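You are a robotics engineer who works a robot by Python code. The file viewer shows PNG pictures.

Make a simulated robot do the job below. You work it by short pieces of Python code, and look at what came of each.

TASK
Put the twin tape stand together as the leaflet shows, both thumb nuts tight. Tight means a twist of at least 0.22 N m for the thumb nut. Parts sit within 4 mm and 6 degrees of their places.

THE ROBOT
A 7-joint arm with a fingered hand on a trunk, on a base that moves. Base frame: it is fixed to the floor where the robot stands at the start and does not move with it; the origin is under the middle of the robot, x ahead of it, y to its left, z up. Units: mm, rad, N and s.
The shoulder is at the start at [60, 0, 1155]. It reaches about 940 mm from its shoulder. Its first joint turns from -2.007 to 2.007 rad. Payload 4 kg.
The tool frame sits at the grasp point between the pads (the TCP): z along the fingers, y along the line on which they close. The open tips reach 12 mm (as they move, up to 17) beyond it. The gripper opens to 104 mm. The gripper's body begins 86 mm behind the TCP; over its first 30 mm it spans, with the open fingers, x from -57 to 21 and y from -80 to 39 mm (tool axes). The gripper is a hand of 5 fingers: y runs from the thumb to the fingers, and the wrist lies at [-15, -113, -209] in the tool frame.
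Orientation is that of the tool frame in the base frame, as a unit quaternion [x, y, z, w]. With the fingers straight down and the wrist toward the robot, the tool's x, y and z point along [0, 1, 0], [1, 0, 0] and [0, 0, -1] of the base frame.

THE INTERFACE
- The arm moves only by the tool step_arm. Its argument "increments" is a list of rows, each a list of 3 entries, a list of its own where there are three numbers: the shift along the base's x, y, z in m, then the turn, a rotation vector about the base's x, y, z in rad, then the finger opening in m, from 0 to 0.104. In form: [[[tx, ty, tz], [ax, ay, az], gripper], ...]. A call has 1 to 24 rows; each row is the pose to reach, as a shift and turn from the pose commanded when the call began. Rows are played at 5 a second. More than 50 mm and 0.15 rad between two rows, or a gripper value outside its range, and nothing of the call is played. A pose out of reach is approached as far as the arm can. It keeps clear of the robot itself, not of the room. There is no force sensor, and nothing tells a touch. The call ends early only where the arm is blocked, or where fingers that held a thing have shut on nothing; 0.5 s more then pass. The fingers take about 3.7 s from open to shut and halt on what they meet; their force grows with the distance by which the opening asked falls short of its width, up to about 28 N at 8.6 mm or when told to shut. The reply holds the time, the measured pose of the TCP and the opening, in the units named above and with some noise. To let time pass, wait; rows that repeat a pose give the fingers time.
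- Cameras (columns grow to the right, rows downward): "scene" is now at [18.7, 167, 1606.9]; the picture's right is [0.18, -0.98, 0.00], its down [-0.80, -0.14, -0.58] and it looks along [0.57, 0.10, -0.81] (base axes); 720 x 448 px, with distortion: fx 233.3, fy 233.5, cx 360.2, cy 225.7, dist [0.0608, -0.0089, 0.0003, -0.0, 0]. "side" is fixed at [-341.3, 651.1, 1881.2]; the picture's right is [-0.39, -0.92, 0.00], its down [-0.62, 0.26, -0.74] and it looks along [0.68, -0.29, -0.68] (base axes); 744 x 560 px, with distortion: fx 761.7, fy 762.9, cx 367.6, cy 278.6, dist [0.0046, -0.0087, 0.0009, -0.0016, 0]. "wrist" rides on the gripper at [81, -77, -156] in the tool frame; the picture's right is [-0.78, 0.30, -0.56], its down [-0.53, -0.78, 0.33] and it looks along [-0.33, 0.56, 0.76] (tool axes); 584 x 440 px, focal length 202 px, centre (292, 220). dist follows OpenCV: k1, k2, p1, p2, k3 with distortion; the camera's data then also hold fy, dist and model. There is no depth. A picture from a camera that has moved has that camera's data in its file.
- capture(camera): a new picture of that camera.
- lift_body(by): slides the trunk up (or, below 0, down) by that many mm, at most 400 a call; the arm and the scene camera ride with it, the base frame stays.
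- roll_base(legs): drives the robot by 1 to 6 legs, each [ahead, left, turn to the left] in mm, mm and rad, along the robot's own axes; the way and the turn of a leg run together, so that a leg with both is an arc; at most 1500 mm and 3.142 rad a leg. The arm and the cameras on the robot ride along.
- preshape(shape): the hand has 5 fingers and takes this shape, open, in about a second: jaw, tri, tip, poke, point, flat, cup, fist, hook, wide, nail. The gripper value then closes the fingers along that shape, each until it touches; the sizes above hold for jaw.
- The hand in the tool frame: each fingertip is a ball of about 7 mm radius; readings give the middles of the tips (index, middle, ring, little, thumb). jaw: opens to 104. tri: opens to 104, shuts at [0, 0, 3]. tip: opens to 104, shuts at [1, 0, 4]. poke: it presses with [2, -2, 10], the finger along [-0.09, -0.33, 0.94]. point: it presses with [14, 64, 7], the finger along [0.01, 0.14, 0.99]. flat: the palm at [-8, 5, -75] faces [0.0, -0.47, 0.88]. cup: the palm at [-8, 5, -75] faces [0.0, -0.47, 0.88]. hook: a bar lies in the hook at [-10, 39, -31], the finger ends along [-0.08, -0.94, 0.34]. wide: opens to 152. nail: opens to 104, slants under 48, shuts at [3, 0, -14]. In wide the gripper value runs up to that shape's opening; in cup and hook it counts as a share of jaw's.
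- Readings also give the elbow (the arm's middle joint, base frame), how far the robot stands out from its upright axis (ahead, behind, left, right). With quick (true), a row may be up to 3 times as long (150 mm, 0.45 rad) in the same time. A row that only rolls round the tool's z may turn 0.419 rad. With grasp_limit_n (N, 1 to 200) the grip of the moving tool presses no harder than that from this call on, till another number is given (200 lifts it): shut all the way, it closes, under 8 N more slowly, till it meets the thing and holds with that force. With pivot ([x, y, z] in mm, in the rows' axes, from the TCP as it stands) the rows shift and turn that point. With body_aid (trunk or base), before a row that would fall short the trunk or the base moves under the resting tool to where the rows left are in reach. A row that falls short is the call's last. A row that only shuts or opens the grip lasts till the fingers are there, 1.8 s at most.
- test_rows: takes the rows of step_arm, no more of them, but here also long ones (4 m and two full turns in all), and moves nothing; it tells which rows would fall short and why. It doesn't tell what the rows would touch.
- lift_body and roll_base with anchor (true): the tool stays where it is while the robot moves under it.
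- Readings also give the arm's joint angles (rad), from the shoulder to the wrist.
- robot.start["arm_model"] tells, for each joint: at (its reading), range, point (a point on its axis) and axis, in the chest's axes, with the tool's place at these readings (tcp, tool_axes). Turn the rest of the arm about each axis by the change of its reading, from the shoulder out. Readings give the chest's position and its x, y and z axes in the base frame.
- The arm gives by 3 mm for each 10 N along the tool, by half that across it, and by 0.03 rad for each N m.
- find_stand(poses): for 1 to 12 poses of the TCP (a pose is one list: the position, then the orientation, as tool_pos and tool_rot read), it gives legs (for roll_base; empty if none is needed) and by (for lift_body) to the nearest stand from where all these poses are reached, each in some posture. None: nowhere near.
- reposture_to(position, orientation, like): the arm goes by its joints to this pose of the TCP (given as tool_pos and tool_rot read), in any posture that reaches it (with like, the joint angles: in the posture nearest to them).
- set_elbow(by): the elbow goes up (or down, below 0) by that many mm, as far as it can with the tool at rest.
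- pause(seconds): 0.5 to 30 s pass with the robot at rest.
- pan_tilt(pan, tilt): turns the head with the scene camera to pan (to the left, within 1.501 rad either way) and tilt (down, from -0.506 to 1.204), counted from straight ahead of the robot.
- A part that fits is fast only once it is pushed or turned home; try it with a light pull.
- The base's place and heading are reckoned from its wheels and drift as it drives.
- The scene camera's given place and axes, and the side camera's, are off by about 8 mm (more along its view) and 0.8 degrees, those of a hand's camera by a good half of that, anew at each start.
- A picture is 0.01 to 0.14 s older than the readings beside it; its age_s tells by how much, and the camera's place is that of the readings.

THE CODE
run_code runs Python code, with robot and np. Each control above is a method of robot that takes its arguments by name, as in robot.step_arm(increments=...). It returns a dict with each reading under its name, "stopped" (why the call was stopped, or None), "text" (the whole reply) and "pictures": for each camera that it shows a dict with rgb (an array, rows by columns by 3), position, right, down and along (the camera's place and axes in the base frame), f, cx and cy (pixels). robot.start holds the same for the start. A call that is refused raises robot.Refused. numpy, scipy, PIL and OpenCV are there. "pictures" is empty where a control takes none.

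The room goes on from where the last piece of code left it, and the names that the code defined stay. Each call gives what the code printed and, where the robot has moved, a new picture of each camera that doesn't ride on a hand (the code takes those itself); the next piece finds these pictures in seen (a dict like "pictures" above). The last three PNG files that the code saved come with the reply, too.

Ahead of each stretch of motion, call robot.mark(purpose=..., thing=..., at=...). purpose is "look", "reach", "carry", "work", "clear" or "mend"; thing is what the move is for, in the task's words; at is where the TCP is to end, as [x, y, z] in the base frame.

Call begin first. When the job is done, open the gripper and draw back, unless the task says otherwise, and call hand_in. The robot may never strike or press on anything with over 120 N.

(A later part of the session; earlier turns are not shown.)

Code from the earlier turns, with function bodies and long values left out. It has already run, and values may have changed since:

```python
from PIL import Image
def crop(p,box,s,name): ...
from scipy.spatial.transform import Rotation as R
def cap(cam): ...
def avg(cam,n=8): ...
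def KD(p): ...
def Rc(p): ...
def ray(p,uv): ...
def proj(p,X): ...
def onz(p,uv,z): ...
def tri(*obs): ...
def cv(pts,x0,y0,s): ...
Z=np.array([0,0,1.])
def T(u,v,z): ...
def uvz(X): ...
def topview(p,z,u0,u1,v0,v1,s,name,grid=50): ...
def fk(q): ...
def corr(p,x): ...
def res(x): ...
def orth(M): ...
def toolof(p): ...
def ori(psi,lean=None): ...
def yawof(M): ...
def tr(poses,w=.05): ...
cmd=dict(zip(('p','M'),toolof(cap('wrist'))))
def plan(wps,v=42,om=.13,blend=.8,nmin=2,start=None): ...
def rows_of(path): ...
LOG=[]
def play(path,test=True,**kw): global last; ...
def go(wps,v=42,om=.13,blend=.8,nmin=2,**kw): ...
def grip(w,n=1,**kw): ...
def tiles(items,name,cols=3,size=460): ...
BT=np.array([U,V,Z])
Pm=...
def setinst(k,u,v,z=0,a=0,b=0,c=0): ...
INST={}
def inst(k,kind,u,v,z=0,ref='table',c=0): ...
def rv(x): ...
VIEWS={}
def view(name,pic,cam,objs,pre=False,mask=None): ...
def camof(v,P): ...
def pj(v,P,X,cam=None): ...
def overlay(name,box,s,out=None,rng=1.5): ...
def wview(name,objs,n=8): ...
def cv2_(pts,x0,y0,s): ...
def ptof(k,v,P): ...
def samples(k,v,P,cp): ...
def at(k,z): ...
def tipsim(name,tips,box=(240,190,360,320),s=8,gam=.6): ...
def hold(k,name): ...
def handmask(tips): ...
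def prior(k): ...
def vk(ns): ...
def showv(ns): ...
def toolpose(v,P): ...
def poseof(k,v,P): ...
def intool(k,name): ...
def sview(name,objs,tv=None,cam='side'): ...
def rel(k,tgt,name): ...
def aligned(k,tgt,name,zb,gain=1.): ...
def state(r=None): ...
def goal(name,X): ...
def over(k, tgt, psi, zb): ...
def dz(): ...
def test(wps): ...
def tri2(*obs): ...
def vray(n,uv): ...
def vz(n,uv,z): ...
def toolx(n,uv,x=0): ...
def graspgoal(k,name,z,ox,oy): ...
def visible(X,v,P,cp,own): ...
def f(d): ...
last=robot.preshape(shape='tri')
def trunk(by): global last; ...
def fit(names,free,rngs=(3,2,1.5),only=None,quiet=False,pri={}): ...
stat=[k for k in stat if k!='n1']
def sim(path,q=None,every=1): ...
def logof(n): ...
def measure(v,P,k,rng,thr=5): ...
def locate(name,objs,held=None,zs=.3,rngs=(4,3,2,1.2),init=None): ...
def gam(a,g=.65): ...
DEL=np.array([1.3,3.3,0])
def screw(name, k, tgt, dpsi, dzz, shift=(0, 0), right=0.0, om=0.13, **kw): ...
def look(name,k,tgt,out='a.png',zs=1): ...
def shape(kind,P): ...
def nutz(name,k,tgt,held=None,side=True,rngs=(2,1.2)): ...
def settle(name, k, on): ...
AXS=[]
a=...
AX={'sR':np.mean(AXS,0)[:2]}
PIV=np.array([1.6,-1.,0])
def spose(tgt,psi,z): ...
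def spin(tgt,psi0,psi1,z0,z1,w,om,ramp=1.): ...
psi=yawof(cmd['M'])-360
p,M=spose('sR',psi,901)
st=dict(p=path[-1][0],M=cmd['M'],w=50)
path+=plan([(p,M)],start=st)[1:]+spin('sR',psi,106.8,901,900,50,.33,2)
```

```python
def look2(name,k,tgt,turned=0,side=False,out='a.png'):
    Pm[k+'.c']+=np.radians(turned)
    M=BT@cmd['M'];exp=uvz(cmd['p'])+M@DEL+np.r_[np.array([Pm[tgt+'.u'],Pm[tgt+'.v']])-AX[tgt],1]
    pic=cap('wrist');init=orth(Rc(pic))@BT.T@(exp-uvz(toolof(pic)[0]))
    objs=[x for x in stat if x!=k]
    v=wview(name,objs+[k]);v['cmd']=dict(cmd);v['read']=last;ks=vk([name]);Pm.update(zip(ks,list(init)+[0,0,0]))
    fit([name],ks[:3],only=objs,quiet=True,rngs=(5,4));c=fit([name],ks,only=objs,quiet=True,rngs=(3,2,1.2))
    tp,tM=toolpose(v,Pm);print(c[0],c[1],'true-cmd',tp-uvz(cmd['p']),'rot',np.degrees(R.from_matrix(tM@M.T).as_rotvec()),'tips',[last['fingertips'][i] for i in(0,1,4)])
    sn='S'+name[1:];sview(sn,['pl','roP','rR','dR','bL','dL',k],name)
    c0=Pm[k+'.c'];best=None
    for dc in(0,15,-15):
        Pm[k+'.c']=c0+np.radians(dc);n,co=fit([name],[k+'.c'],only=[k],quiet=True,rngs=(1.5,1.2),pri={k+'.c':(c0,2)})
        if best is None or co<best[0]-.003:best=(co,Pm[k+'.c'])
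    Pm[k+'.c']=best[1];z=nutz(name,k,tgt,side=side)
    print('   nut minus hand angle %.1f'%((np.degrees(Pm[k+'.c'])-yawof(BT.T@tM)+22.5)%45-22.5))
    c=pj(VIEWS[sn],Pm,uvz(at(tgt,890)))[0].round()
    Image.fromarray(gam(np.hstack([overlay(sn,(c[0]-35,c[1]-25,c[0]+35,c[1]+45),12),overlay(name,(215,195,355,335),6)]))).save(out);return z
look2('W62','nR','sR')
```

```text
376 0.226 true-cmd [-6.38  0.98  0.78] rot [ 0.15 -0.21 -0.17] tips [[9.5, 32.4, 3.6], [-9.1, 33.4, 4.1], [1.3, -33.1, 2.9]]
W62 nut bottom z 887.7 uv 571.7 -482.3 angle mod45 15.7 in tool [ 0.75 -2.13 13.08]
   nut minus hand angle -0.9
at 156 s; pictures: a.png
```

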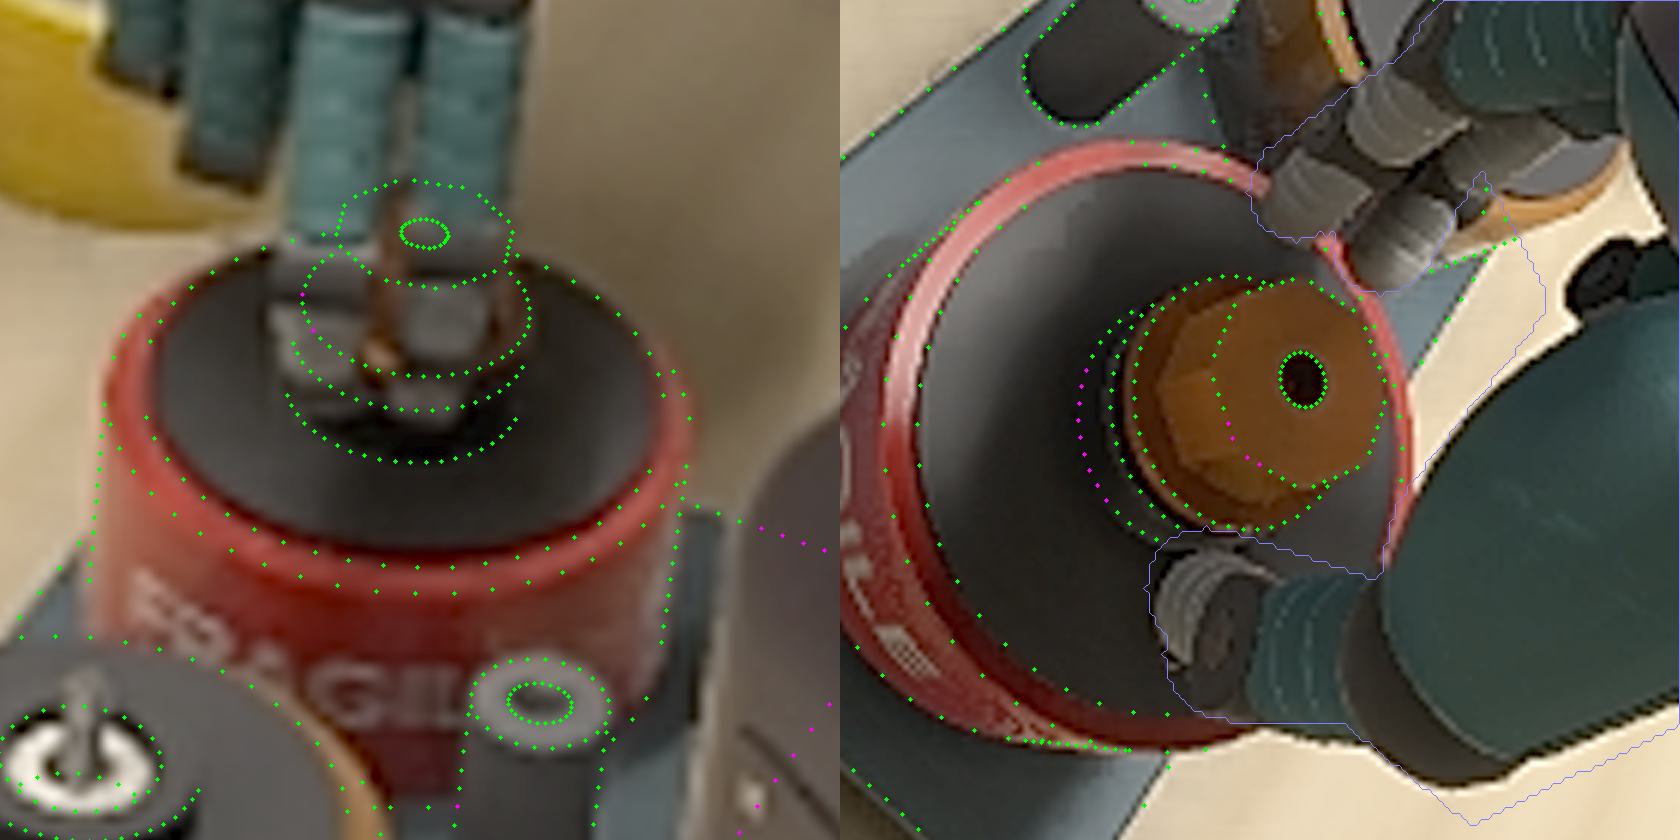

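```python
TAB={'sR':(np.array([-215,-120,-45,10,60,107.]),np.array(AXS)[::-1,:2])}
def spose(tgt,psi,z):
    M=ori(psi);ps,t=TAB[tgt];return T(np.interp(psi,ps,t[:,0]),np.interp(psi,ps,t[:,1]),z)-M@PIV,M
p,M=spose('sR',106.8,899.3)
play([(p,M,44),(p,M,0)],grasp_limit_n=10);print(last['fingertips'])
play(spin('sR',106.8,10,899.3,898.5,0,.2))
z=look2('W63','nR','sR',-92,side=True,out='b.png')
if z>885.5:
    play(spin('sR',10,-215,898.5,897.2,0,.2))
    z=look2('W64','nR','sR',-225)
```

```text
tcp [ 577.39 -479.46  902.2 ] yaw 106.8 | off cmd [-0.51  0.11  2.9 ] rot [-0.04 -0.23 -0.02] | w 23.9 t 158.2 None q [0.588, 1.752, 1.087, 0.88, -0.89, 1.508, -2.347]
[[9.5, 18.3, 3.9], [-8.8, 19.0, 3.7], [-24.1, -7.2, -62.0], [-35.5, -7.9, -67.0], [0.3, -22.1, 3.1]]
tcp [ 578.96 -485.44  900.2 ] yaw 10.0 | off cmd [ 0.73 -1.68  1.7 ] rot [ 0.12 -0.19  0.01] | w 23.6 t 160.8 None q [0.927, 1.524, 0.796, 1.56, -0.789, 0.209, -0.876]
522 0.3 true-cmd [-1.96  1.46  0.68] rot [ 0.27 -0.2   0.02] tips [[8.9, 16.6, 3.4], [-9.7, 18.7, 4.6], [-0.3, -22.1, 3.1]]
W63 nut bottom z 888.2 uv 571.6 -482.1 angle mod45 15.6 in tool [ 0.98 -4.57 10.97]
   nut minus hand angle 5.5
tcp [ 577.27 -478.26  900.5 ] yaw 145.2 | off cmd [0.62 2.81 3.3 ] rot [0.43 0.19 0.18] | w 23.0 t 165.6 None q [0.288, 1.588, 0.579, 0.84, 2.501, -1.52, 0.183]
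247 0.243 true-cmd [-7.01  1.89  1.57] rot [0.81 0.33 0.24] tips [[8.3, 17.6, 4.2], [-9.7, 18.7, 4.6], [0.8, -21.4, 2.5]]
W64 nut bottom z 886.5 uv 571.6 -482.4 angle mod45 25.8 in tool [ 1.59 -3.63 12.18]
   nut minus hand angle 15.6
at 166 s; pictures: scene, side, b.png, a.png
```

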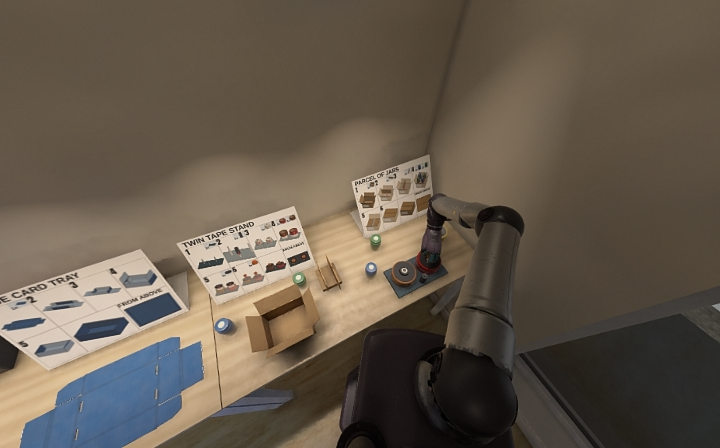

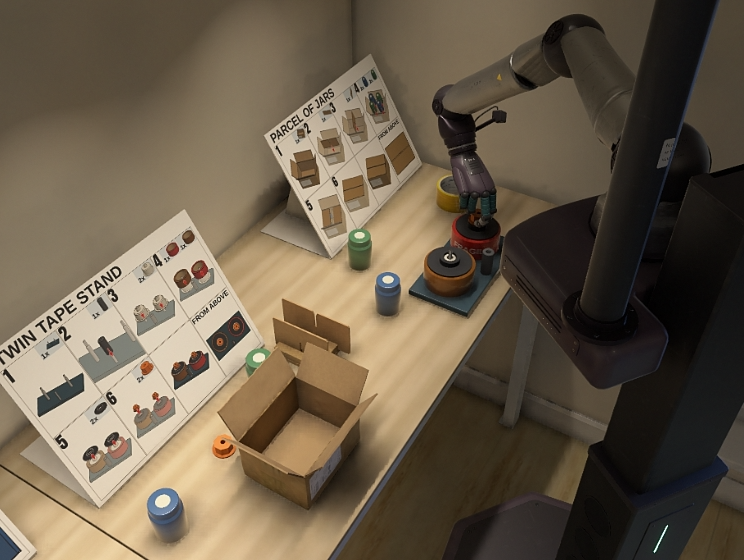

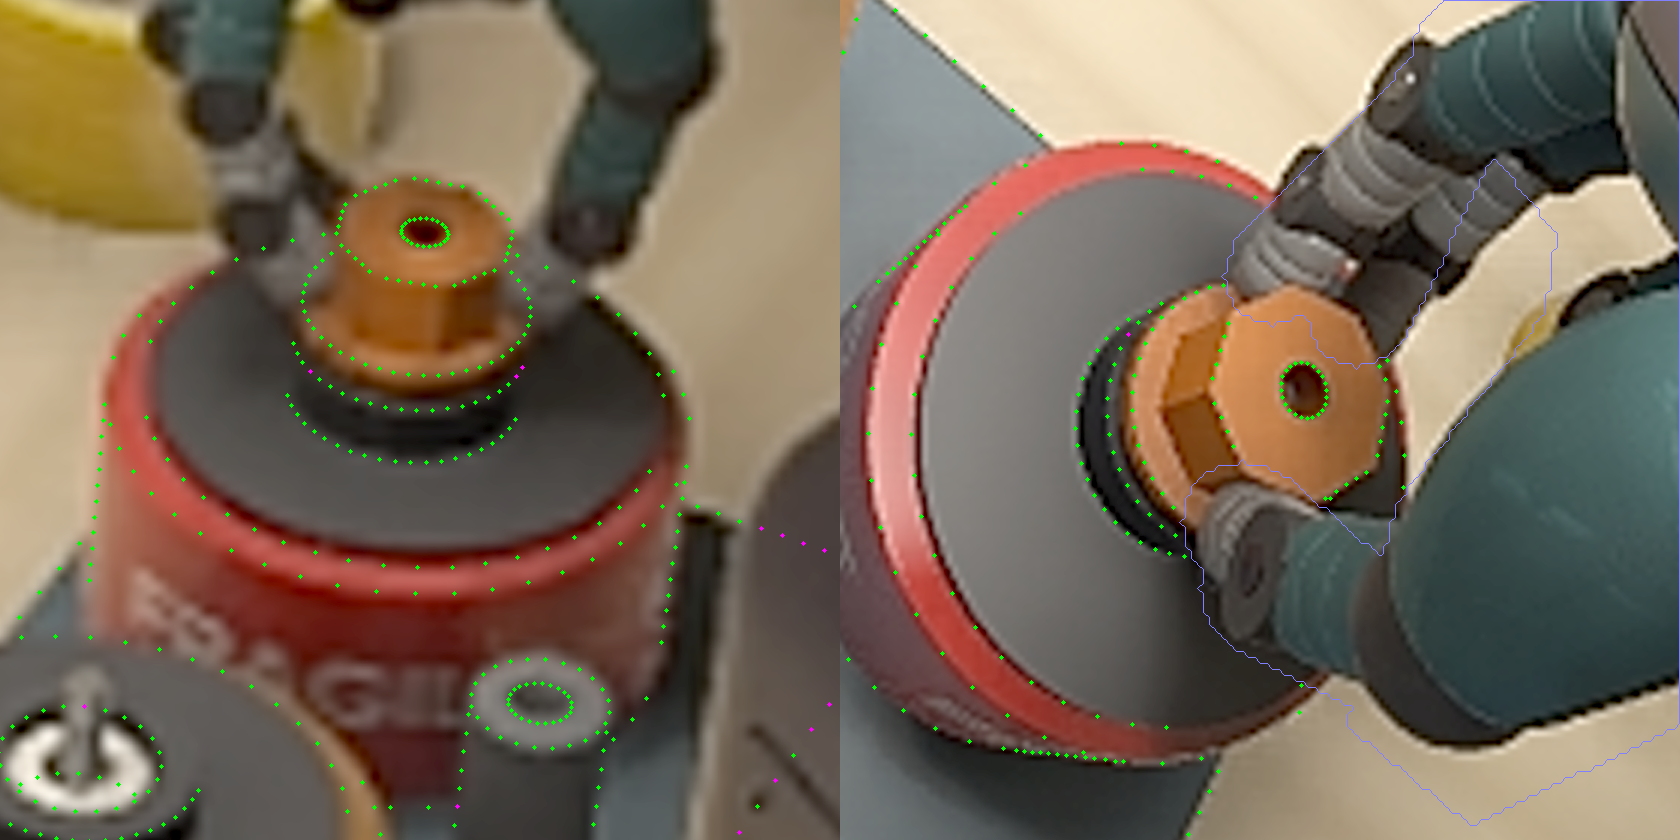

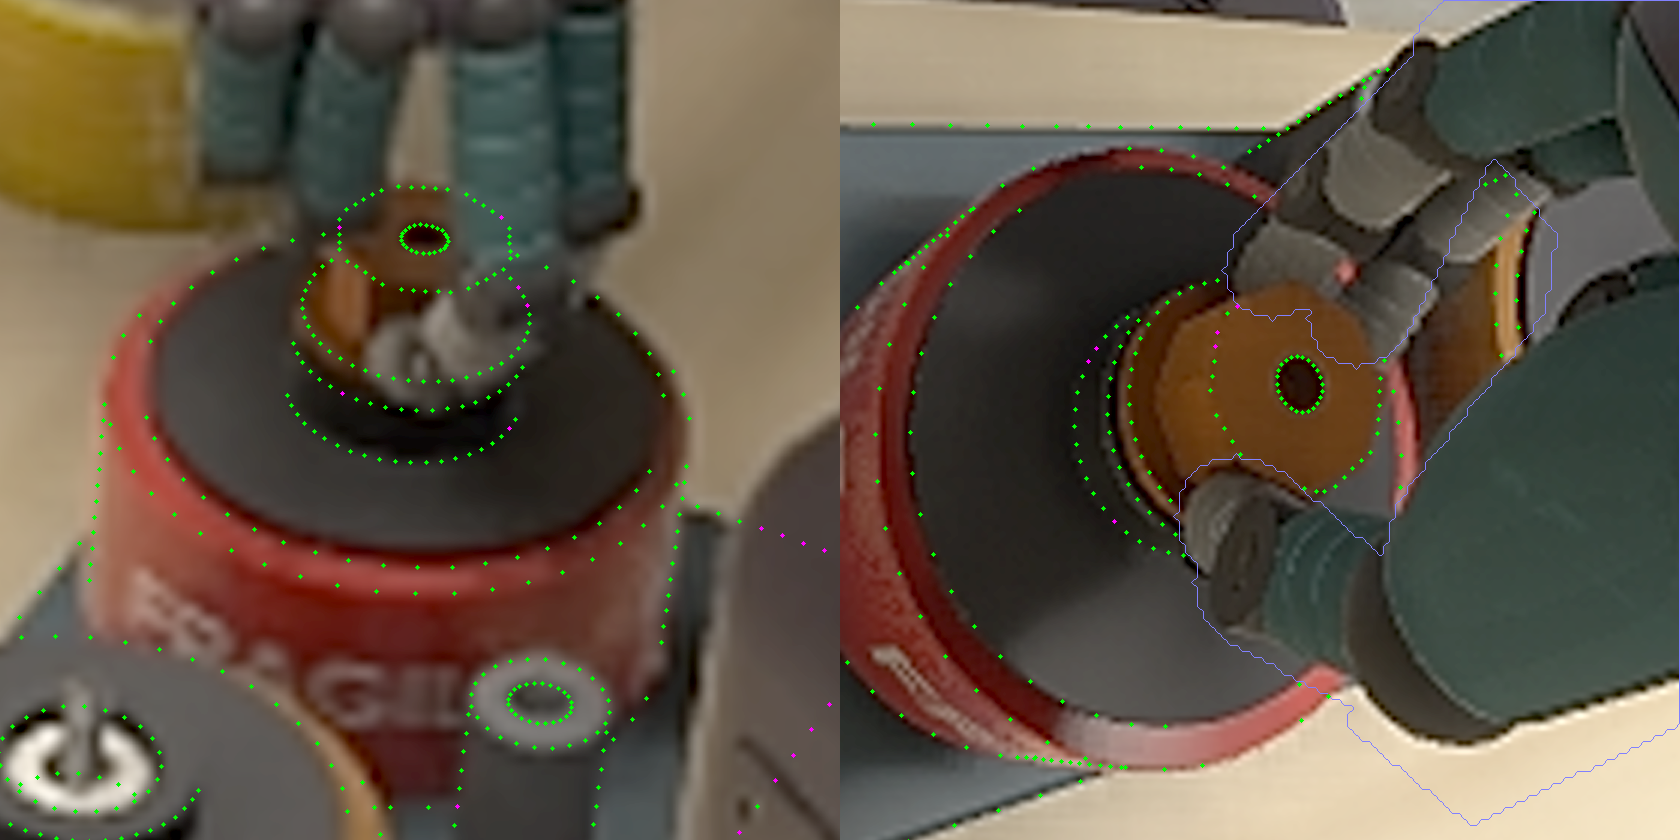

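```python
def rewind(tgt,psi0,psi1,z1,w=48):
    z0=cmd['p'][2];p,M=spose(tgt,psi0,z0+1.5)
    play([(cmd['p']+Z*.7,M,w),(p,M,w)]+spin(tgt,psi0,psi1,z0+1.5,z1,w,.33,2.5))
rewind('sR',-215,113,898)
z=look2('W65','nR','sR')
```

```text
tcp [ 578.78 -478.75  900.  ] yaw 113.0 | off cmd [1.04 0.7  2.  ] rot [ 0.34 -0.04 -0.02] | w 47.9 t 171.4 None q [0.555, 1.761, 1.093, 0.848, -0.927, 1.557, -2.431]
337 0.192 true-cmd [-5.88  1.08  1.  ] rot [ 0.46 -0.13 -0.31] tips [[8.7, 31.2, 3.6], [-8.6, 30.6, 4.0], [0.3, -31.6, 2.2]]
W65 nut bottom z 886.8 uv 571.8 -482.4 angle mod45 11.9 in tool [ 1.7  -3.79 12.21]
   nut minus hand angle -10.8
at 171 s; pictures: scene, side, a.png
```

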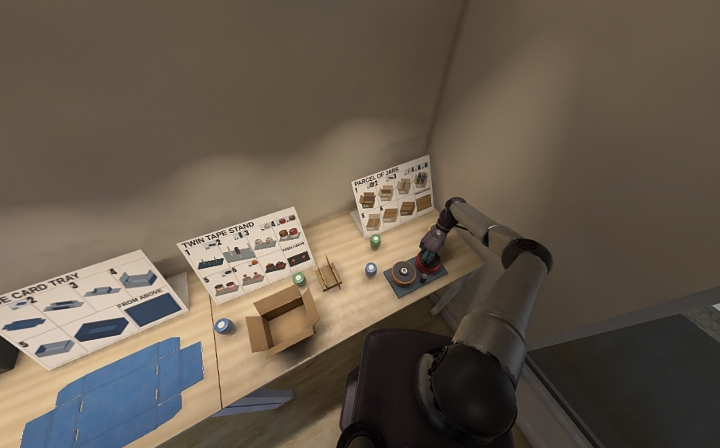

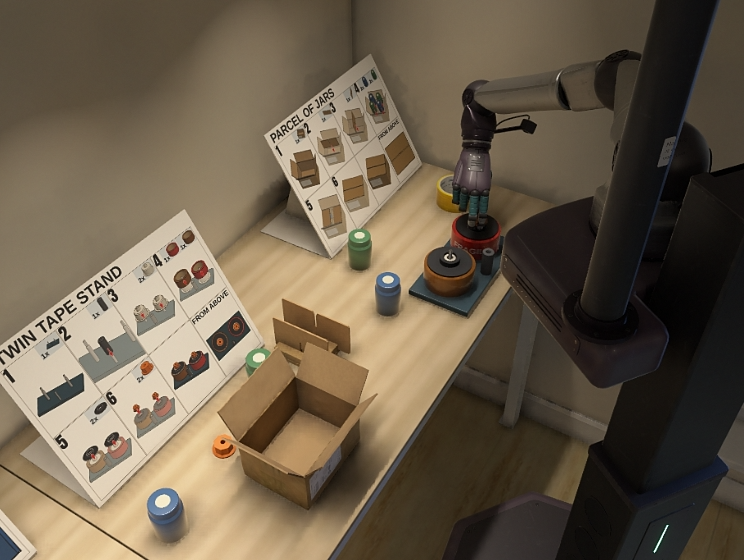

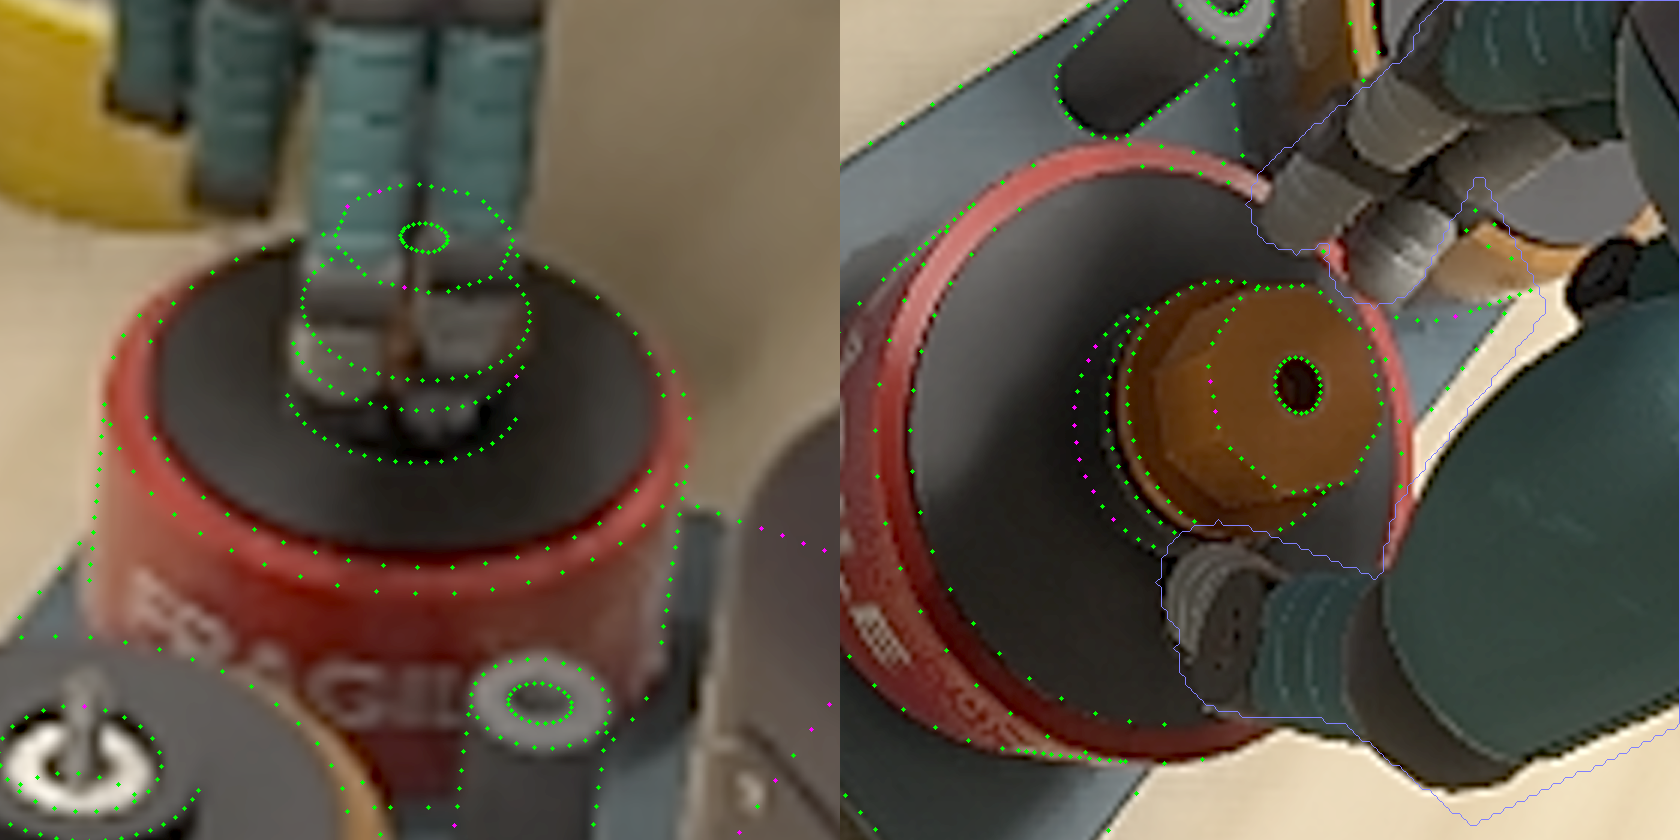

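```python
_samples2=samples;Pm['n.hk']=3.
def samples(k,v,P,cp):
    X,Tn=_samples2(k,v,P,cp)
    if k!='pl' and INST[k][0]=='nut':
        o,M=poseof(k,v,P);X=np.r_[X,X[-40:]-M[:,2]*(P['n.h']-P['n.hk'])];Tn=np.r_[Tn,Tn[-40:]]
    return X,Tn
fit(['W23','W28','W29','W44','W45','W46','W50'],['n.hk'],only=['n1'],rngs=(1.5,1.))
nutz('W65','nR','sR',side=False)
ps,t=TAB['sR'];TAB['sR']=(np.r_[-260,ps],np.r_[[[576.6,-481.8]],t])
a0=90+np.degrees(Pm['nR.c'])%45;print(a0)
p,M=spose('sR',a0,898.3)
play([(p,M,42),(p,M,0)],grasp_limit_n=10);print(last['fingertips'])
play(spin('sR',a0,10,898.3,897.8,0,.22))
z=look2('W66','nR','sR',10-a0+5,side=True,out='b.png')
if z>885.3:
    play(spin('sR',10,-258,897.8,896.8,0,.22))
    z=look2('W67','nR','sR',-268)
```

```text
n 826 cost/n 0.153 n.hk=2.63±0.12
W65 nut bottom z 886.9 uv 571.7 -482.5 angle mod45 11.5 in tool [ 1.78 -3.89 12.03]
101.54757086446168
tcp [ 578.77 -478.25  900.1 ] yaw 101.6 | off cmd [0.7  1.52 1.8 ] rot [ 0.34 -0.07  0.05] | w 25.3 t 173.6 None q [0.613, 1.761, 1.1, 0.892, -0.874, 1.478, -2.283]
[[8.9, 17.0, 3.6], [-9.0, 17.0, 4.0], [-25.3, -6.9, -62.5], [-36.0, -7.9, -66.4], [-0.2, -23.5, 3.2]]
tcp [ 577.99 -484.74  900.6 ] yaw 10.1 | off cmd [-0.24 -0.97  2.8 ] rot [-0.04 -0.16  0.11] | w 23.9 t 176.3 None q [0.927, 1.532, 0.796, 1.557, -0.806, 0.206, -0.867]
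522 0.293 true-cmd [-1.39  1.05  0.33] rot [ 0.03 -0.32  0.08] tips [[8.9, 17.0, 3.6], [-9.8, 17.2, 4.6], [0.4, -22.2, 2.9]]
W66 nut bottom z 887.0 uv 571.7 -482.1 angle mod45 14.8 in tool [ 1.54 -5.01 11.13]
   nut minus hand angle 4.8
tcp [ 579.41 -478.22  899.6 ] yaw 102.1 | off cmd [1.46 2.32 2.8 ] rot [0.02 0.11 0.06] | w 24.9 t 181.6 None q [0.555, 1.679, 0.899, 0.89, 2.477, -1.408, 0.785]
431 0.215 true-cmd [-5.46  2.88  0.65] rot [ 0.2   0.09 -0.11] tips [[8.2, 17.1, 3.5], [-9.0, 17.3, 2.7], [0.7, -21.5, 3.1]]
W67 nut bottom z 885.4 uv 571.7 -482.4 angle mod45 11.1 in tool [ 1.71 -4.48 12.03]
   nut minus hand angle -0.8
at 182 s; pictures: scene, side, b.png, a.png
```

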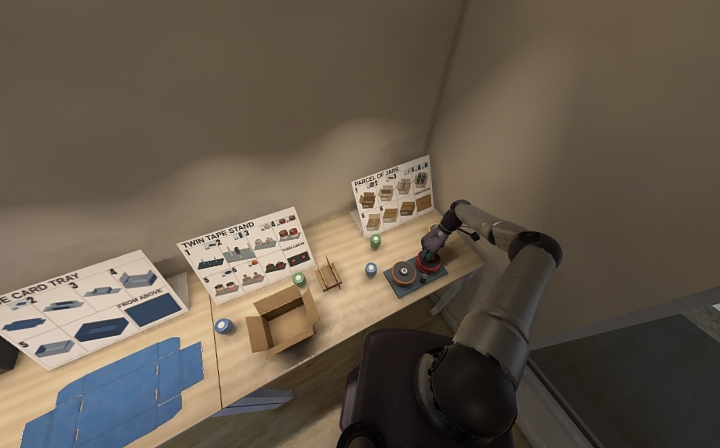

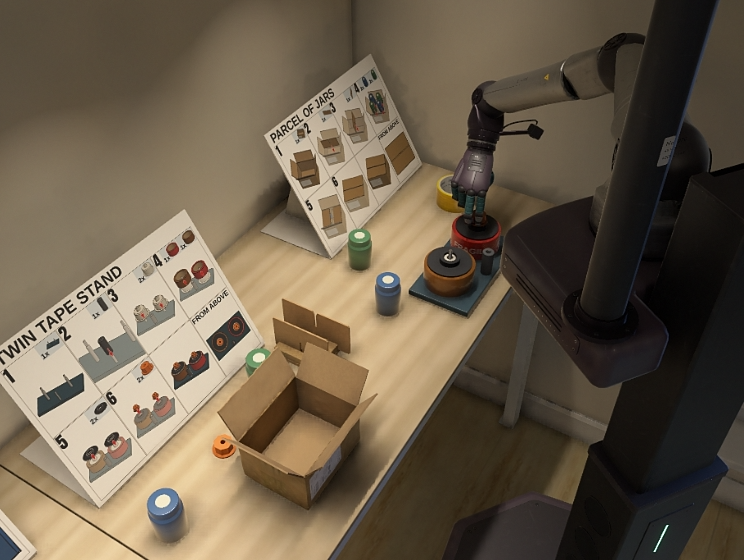

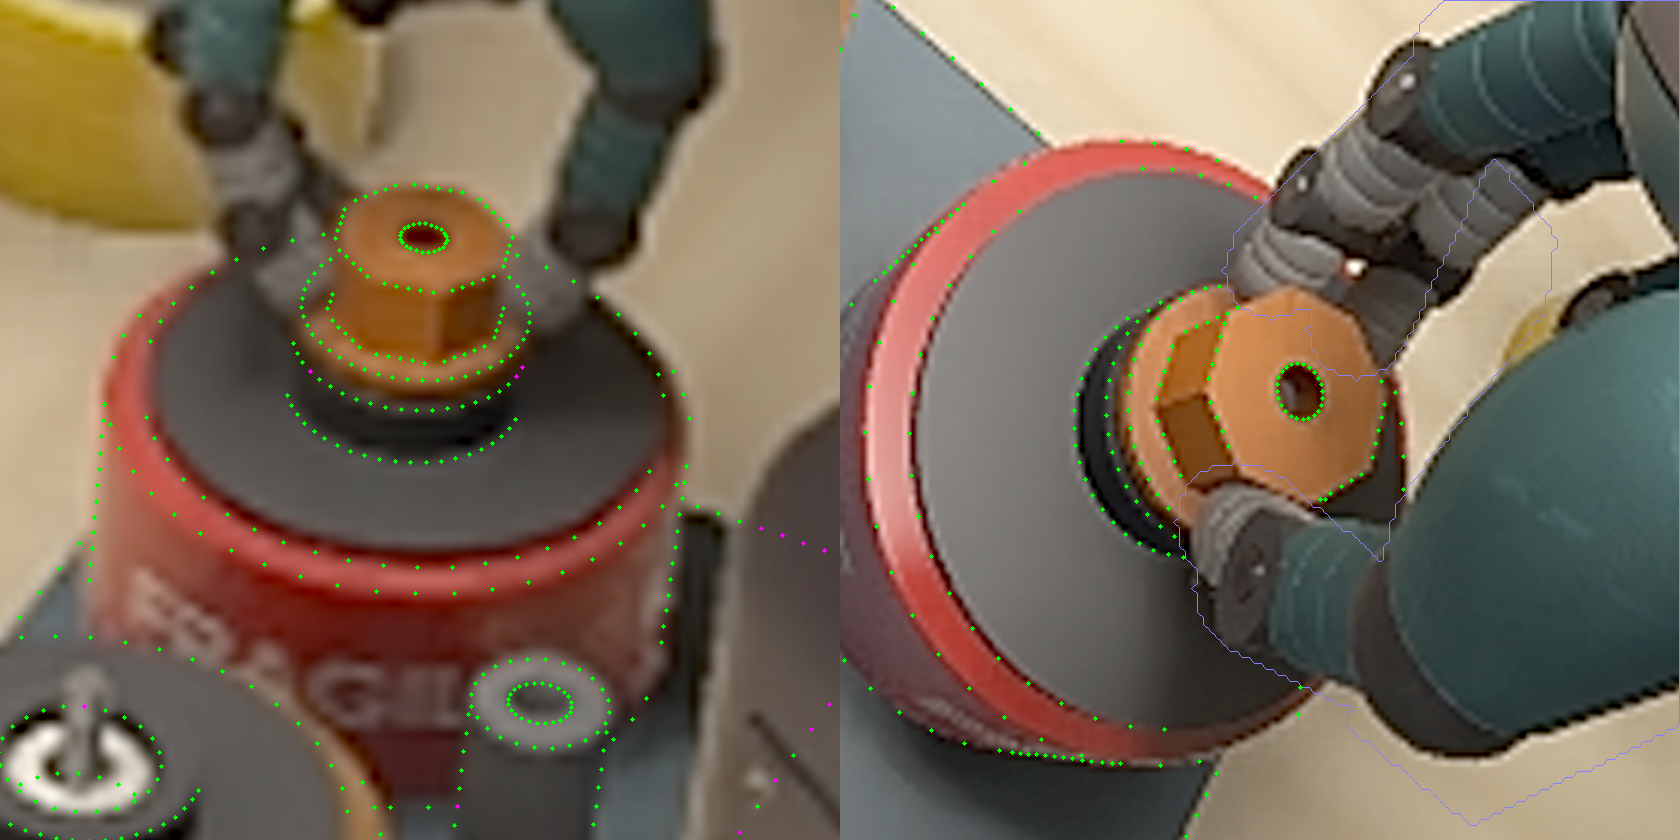

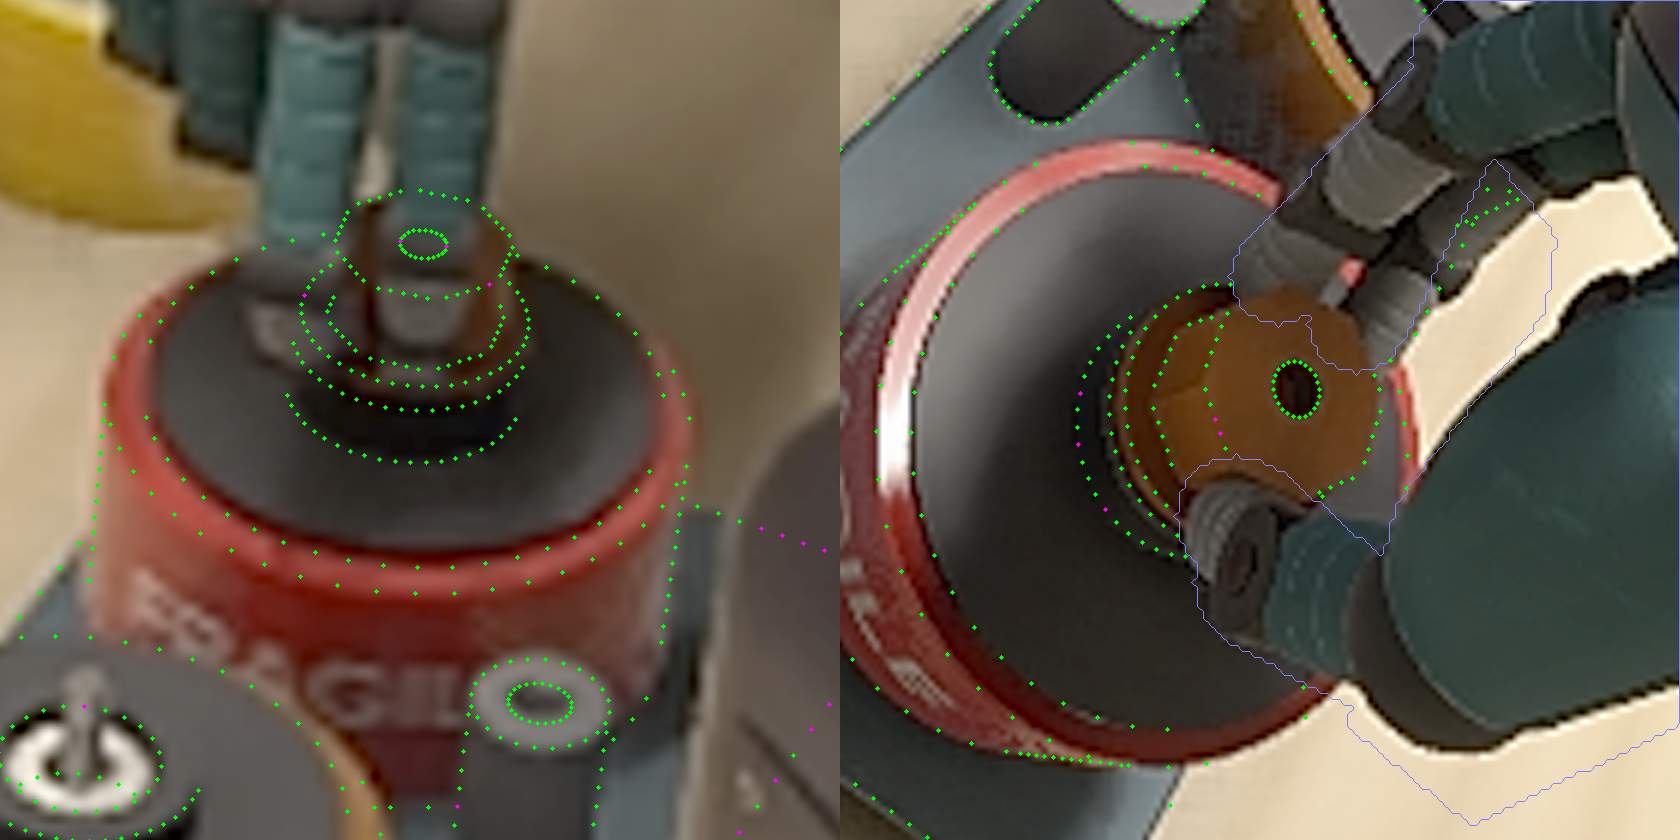

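```python
rewind('sR',-258,101.5,897.2)
z=look2('W68','nR','sR')
a0=90+np.degrees(Pm['nR.c'])%45;print(a0);assert abs(a0-101.5)<15
p,M=spose('sR',a0,897.2)
play([(p,M,0)],grasp_limit_n=10,test=False)
if last['width']>28: grip(0)
def lag(name,k):return (np.degrees(Pm[k+'.c'])-yawof(BT.T@toolpose(VIEWS[name],Pm)[1])+22.5)%45-22.5
a=a0;zz=897.2
for i,b in enumerate((10,-70,-160,-258)):
    z1=zz-(a-b)/360*1.3;play(spin('sR',a,b,zz,z1,0,.22))
    n='W%d'%(69+i);z=look2(n,'nR','sR',b-a,side=b==10);a=b;zz=z1
    if abs(lag(n,'nR')-2)>7:break
```

```text
Traceback (most recent call last):
  File "code72", line 2, in <module>
    rewind('sR',-258,101.5,897.2)
    ~~~~~~^^^^^^^^^^^^^^^^^^^^^^^
  File "code70", line 4, in rewind
    play([(cmd['p']+Z*.7,M,w),(p,M,w)]+spin(tgt,psi0,psi1,z0+1.5,z1,w,.33,2.5))
    ~~~~^^^^^^^^^^^^^^^^^^^^^^^^^^^^^^^^^^^^^^^^^^^^^^^^^^^^^^^^^^^^^^^^^^^^^^^
  File "code9", line 37, in play
    if not t.startswith('every row'): raise Exception('NOT PLAYED: '+t)
                                      ^^^^^^^^^^^^^^^^^^^^^^^^^^^^^^^^^
Exception: NOT PLAYED: would fall short: row 14, 15, 16 (row 14: joint 5, 7 at its end (1 is at the shoulder); short by 2.0 mm and 0.506 rad; another posture of the arm reaches the last pose; with body_aid the robot looks for a place from which the rows are in reach)
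fingertips at the last pose, as now bent (base frame): [[731.0, -39.0, 895.0], [744.0, -26.0, 896.0], [769.0, -29.0, 965.0], [778.0, -21.0, 969.0], [765.0, -60.0, 896.0]]
at 182 s; pictures: scene, side
```

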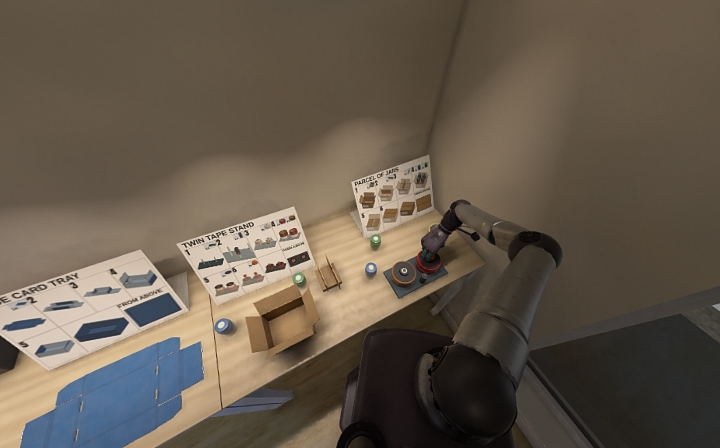

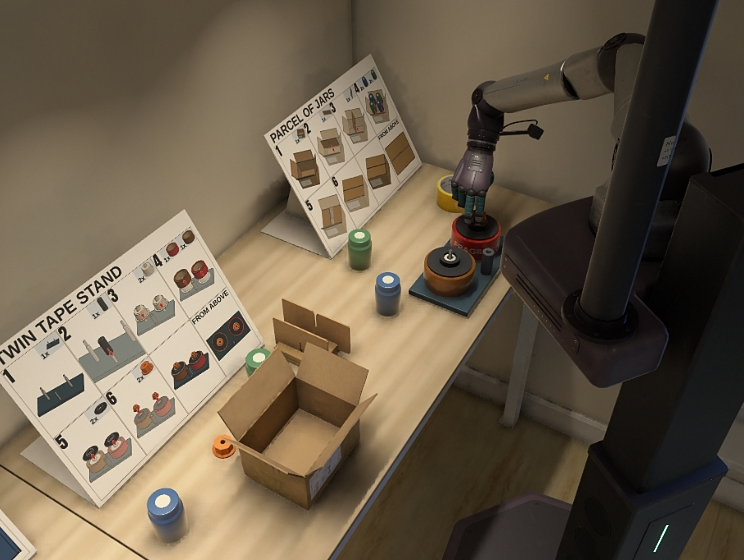

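```python
def tpath(path):return robot.test_rows(increments=rows_of(path[:24]))['text'].split('\n')[0][:150]
for om in(.4,.36,.3,.26,.22,.18):
    pa=spin('sR',-258,101.5,898,897,48,om,2.);print(om,len(pa),round(yawof(pa[:24][-1][1])),tpath(pa))
print(tpath([(*spose('sR',a,898),48) for a in range(-228,103,30)]))
print(sim([(*spose('sR',a,898),48) for a in range(-258,103,10)],every=2))
print([ (round(yawof(c['M'])),r['joint angles'],r['elbow']) for c,r in LOG[-14:]])
```

```text
0.4 18 102 would fall short: row 10, 11 (row 10: joint 5, 7 at its end (1 is at the shoulder); short by 0.0 mm and 0.454 rad; another posture of the arm reaches 
0.36 20 102 would fall short: row 11, 12 (row 11: joint 5, 7 at its end (1 is at the shoulder); short by 1.0 mm and 0.489 rad; another posture of the arm reaches 
0.3 23 102 would fall short: row 12, 13, 14 (row 12: joint 5, 7 at its end (1 is at the shoulder); short by 1.0 mm and 0.681 rad; another posture of the arm reac
0.26 27 73 would fall short: row 14, 15, 16, 17 (row 14: joint 5, 7 at its end (1 is at the shoulder); short by 1.0 mm and 0.716 rad; another posture of the arm 
0.22 31 27 would fall short: row 16, 17, 18, 19 (row 16: joint 5, 7 at its end (1 is at the shoulder); short by 2.0 mm and 0.716 rad; another posture of the arm 
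0.18 37 -22 would fall short: row 19, 20, 21, 22, 23 (row 19: joint 5, 7 at its end (1 is at the shoulder); short by 1.0 mm and 0.75 rad; another posture of the a
would fall short: row 7, 8 (row 7: joint 5, 7 at its end (1 is at the shoulder); short by 1.0 mm and 0.297 rad; another posture of the arm reaches the
[[ 102.      0.55    1.69    0.9     0.87    2.48   -1.42    0.78]
 [ 122.      0.45    1.69    0.87    0.81    2.38   -1.54    0.53]
 [ 142.      0.38    1.68    0.83    0.81    2.26   -1.59    0.29]
 [ 162.      0.33    1.64    0.79    0.89    2.13   -1.58    0.08]
 [-178.      0.31    1.6     0.74    1.02    1.99   -1.52   -0.1 ]
 [-158.      0.3     1.54    0.69    1.18    1.83   -1.42   -0.25]
 [-138.      0.3     1.48    0.64    1.34    1.65   -1.3    -0.37]
 [-118.      0.31    1.42    0.58    1.49    1.45   -1.16   -0.47]
 [ -98.      0.33    1.37    0.52    1.63    1.2    -1.     -0.55]
 [ -78.      0.36    1.33    0.45    1.72    0.9    -0.85   -0.6 ]
 [ -58.      0.44    1.31    0.41    1.77    0.56   -0.69   -0.65]
 [ -38.      0.55    1.32    0.42    1.77    0.2    -0.52   -0.73]
 [ -18.      0.69    1.35    0.5     1.71   -0.15   -0.28   -0.84]
 [   2.      0.84    1.45    0.66    1.6    -0.43    0.03   -1.01]
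 [  22.      0.92    1.57    0.83    1.46   -0.58    0.39   -1.27]
 [  42.      0.9     1.64    0.93    1.3    -0.62    0.73   -1.56]
 [  62.      0.81    1.69    0.98    1.14   -0.65    1.01   -1.82]
 [  82.      0.7     1.71    1.      0.99   -0.7     1.25   -2.08]
 [ 102.      0.58    1.72    0.99    0.88   -0.76    1.44   -2.33]]
[(100, [0.658, 1.796, 1.196, 0.908, -0.934, 1.504, -2.262], [535.0, -208.2, 1262.2]), (60, [0.937, 1.815, 1.199, 1.206, -0.895, 1.054, -1.74], [462.4, -274.8, 1256.2]), (10, [0.967, 1.548, 0.806, 1.606, -0.984, 0.122, -0.761], [464.9, -289.4, 1348.1]), (-45, [0.298, 1.262, 0.215, 1.812, 0.243, -0.656, -0.428], [582.0, -97.5, 1449.8]), (-120, [0.086, 1.354, 0.337, 1.44, 1.744, -1.061, -0.529], [601.6, -29.0, 1414.9]), (145, [0.288, 1.644, 0.62, 0.731, 2.506, -1.621, 0.119], [601.3, -97.9, 1312.3]), (107, [0.586, 1.752, 1.089, 0.876, -0.892, 1.51, -2.353], [550.5, -188.3, 1274.3]), (107, [0.588, 1.752, 1.087, 0.88, -0.89, 1.508, -2.347], [550.5, -188.3, 1274.3]), (10, [0.927, 1.524, 0.796, 1.56, -0.789, 0.209, -0.876], [475.1, -280.2, 1354.8]), (145, [0.288, 1.588, 0.579, 0.84, 2.501, -1.52, 0.183], [597.4, -99.5, 1330.5]), (113, [0.555, 1.761, 1.093, 0.848, -0.927, 1.557, -2.431], [555.9, -180.2, 1273.3]), (102, [0.613, 1.761, 1.1, 0.892, -0.874, 1.478, -2.283], [546.5, -197.5, 1274.0]), (10, [0.927, 1.532, 0.796, 1.557, -0.806, 0.206, -0.867], [473.3, -278.8, 1353.3]), (102, [0.555, 1.679, 0.899, 0.89, 2.477, -1.408, 0.785], [557.9, -180.4, 1301.9])]
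at 182 s; pictures: scene, side
```

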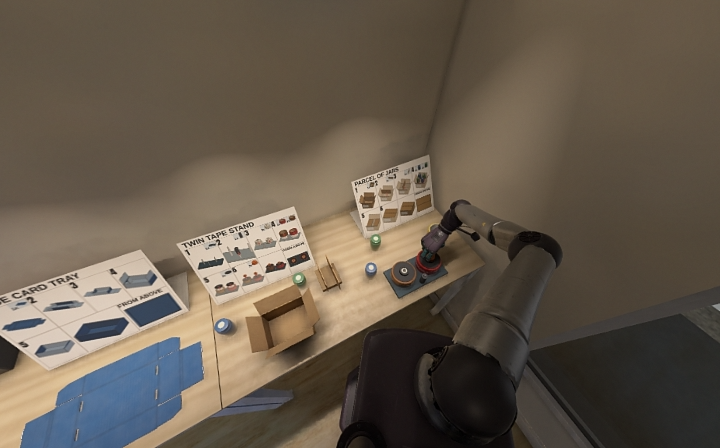

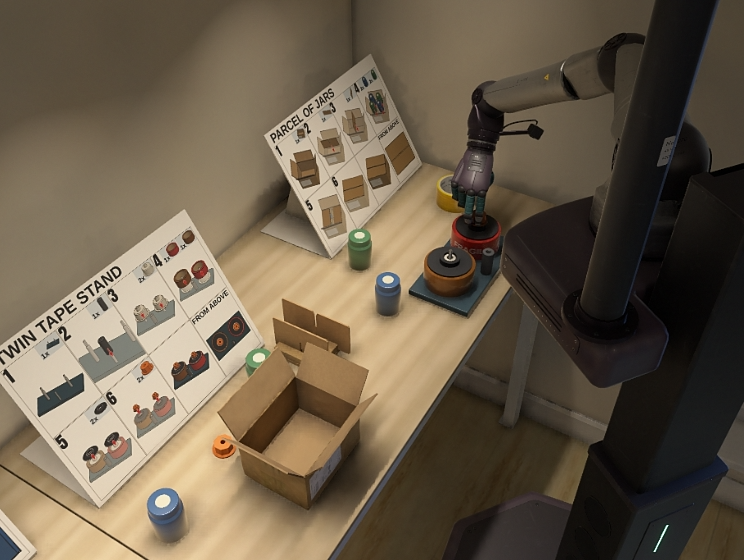

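```python
def rows_of(path):
    out=[];prev=np.zeros(3)
    for p,M,w in path:
        r=R.from_matrix(M@cmd['M'].T).as_rotvec();n=np.linalg.norm(r)
        ax=r/n if n>1e-6 else (prev/np.linalg.norm(prev) if np.linalg.norm(prev)>1e-6 else Z)
        r=min((ax*(n+2*np.pi*k) for k in(-2,-1,0,1)),key=lambda c:np.linalg.norm(c-prev));prev=r
        out.append([[float(a) for a in (p-cmd['p'])/1000],[float(a) for a in r],round(w/1000,5)])
    return out
print(tpath(spin('sR',-258,101.5,898,897,48,.33,2.5)))
```

```text
every row is in reach
at 182 s; pictures: scene, side
```

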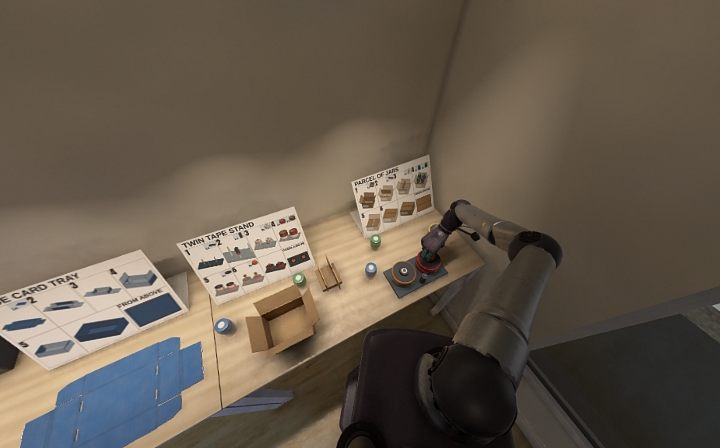

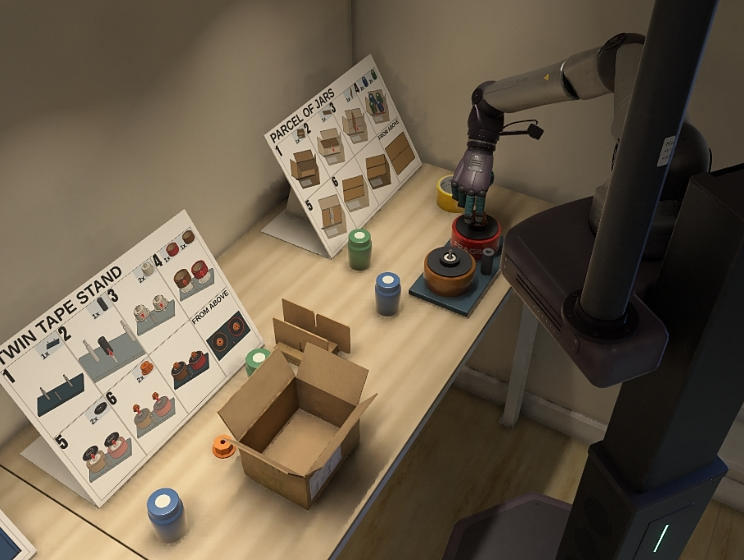

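```python
rewind('sR',-258,101.5,897.2)
z=look2('W68','nR','sR')
a0=90+np.degrees(Pm['nR.c'])%45;print(a0);assert abs(a0-101.5)<15
def lag(name,k):return (np.degrees(Pm[k+'.c'])-yawof(BT.T@toolpose(VIEWS[name],Pm)[1])+22.5)%45-22.5
p,M=spose('sR',a0,897.2)
play([(p,M,42),(p,M,0)],grasp_limit_n=10)
a=a0;zz=897.2
for i,b in enumerate((-11,-123.5,-191,-258)):
    z1=zz-(a-b)/360*1.3;play(spin('sR',a,b,zz,z1,0,.22))
    n='W%d'%(69+i);z=look2(n,'nR','sR',b-a,side=i==0);a=b;zz=z1
    if abs(lag(n,'nR')-2)>7:break
```

```text
tcp [ 577.53 -478.08  897.8 ] yaw 101.7 | off cmd [-0.54  1.68  0.6 ] rot [-0.05 -0.22  0.2 ] | w 47.6 t 187.7 None q [0.585, 1.703, 0.97, 0.904, -0.738, 1.421, -2.327]
416 0.238 true-cmd [-6.55  2.99  0.3 ] rot [ 0.3  -0.3  -0.08] tips [[8.9, 31.1, 4.5], [-10.0, 31.2, 3.8], [0.5, -31.5, 3.8]]
W68 nut bottom z 885.7 uv 571.6 -482.4 angle mod45 15.1 in tool [ 1.12 -5.56 11.81]
   nut minus hand angle 3.6
105.05190337936779
tcp [ 577.89 -478.1   898.3 ] yaw 104.9 | off cmd [-0.07  1.54  1.1 ] rot [ 0.09 -0.13 -0.17] | w 25.2 t 189.9 None q [0.565, 1.703, 0.965, 0.885, -0.747, 1.45, -2.368]
tcp [ 577.27 -485.2   899.4 ] yaw -10.9 | off cmd [-0.58 -0.79  2.62] rot [-0.11 -0.04  0.12] | w 23.8 t 192.8 None q [0.731, 1.372, 0.538, 1.679, -0.291, -0.19, -0.848]
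486 0.237 true-cmd [-1.12  0.03  0.31] rot [-0.19 -0.21  0.06] tips [[9.1, 15.8, 4.2], [-9.6, 16.9, 4.2], [-0.9, -22.4, 2.5]]
W69 nut bottom z 885.9 uv 571.6 -481.9 angle mod45 41.2 in tool [ 1.47 -5.51 11.13]
   nut minus hand angle 7.1
tcp [ 572.21 -483.48  899.1 ] yaw -123.3 | off cmd [-2.79  0.54  2.73] rot [0.05 0.67 0.16] | w 23.5 t 195.2 None q [0.241, 1.396, 0.513, 1.463, 1.592, -1.134, -0.449]
315 0.244 true-cmd [-6.98 -2.14  0.48] rot [0.1  0.68 0.1 ] tips [[7.7, 16.1, 3.3], [-9.6, 16.9, 4.2], [-2.0, -23.6, 1.7]]
W70 nut bottom z 885.3 uv 571.9 -482.1 angle mod45 6.5 in tool [ 1.13 -5.54 11.53]
   nut minus hand angle -5.1
at 195 s; pictures: scene, side, a.png
```

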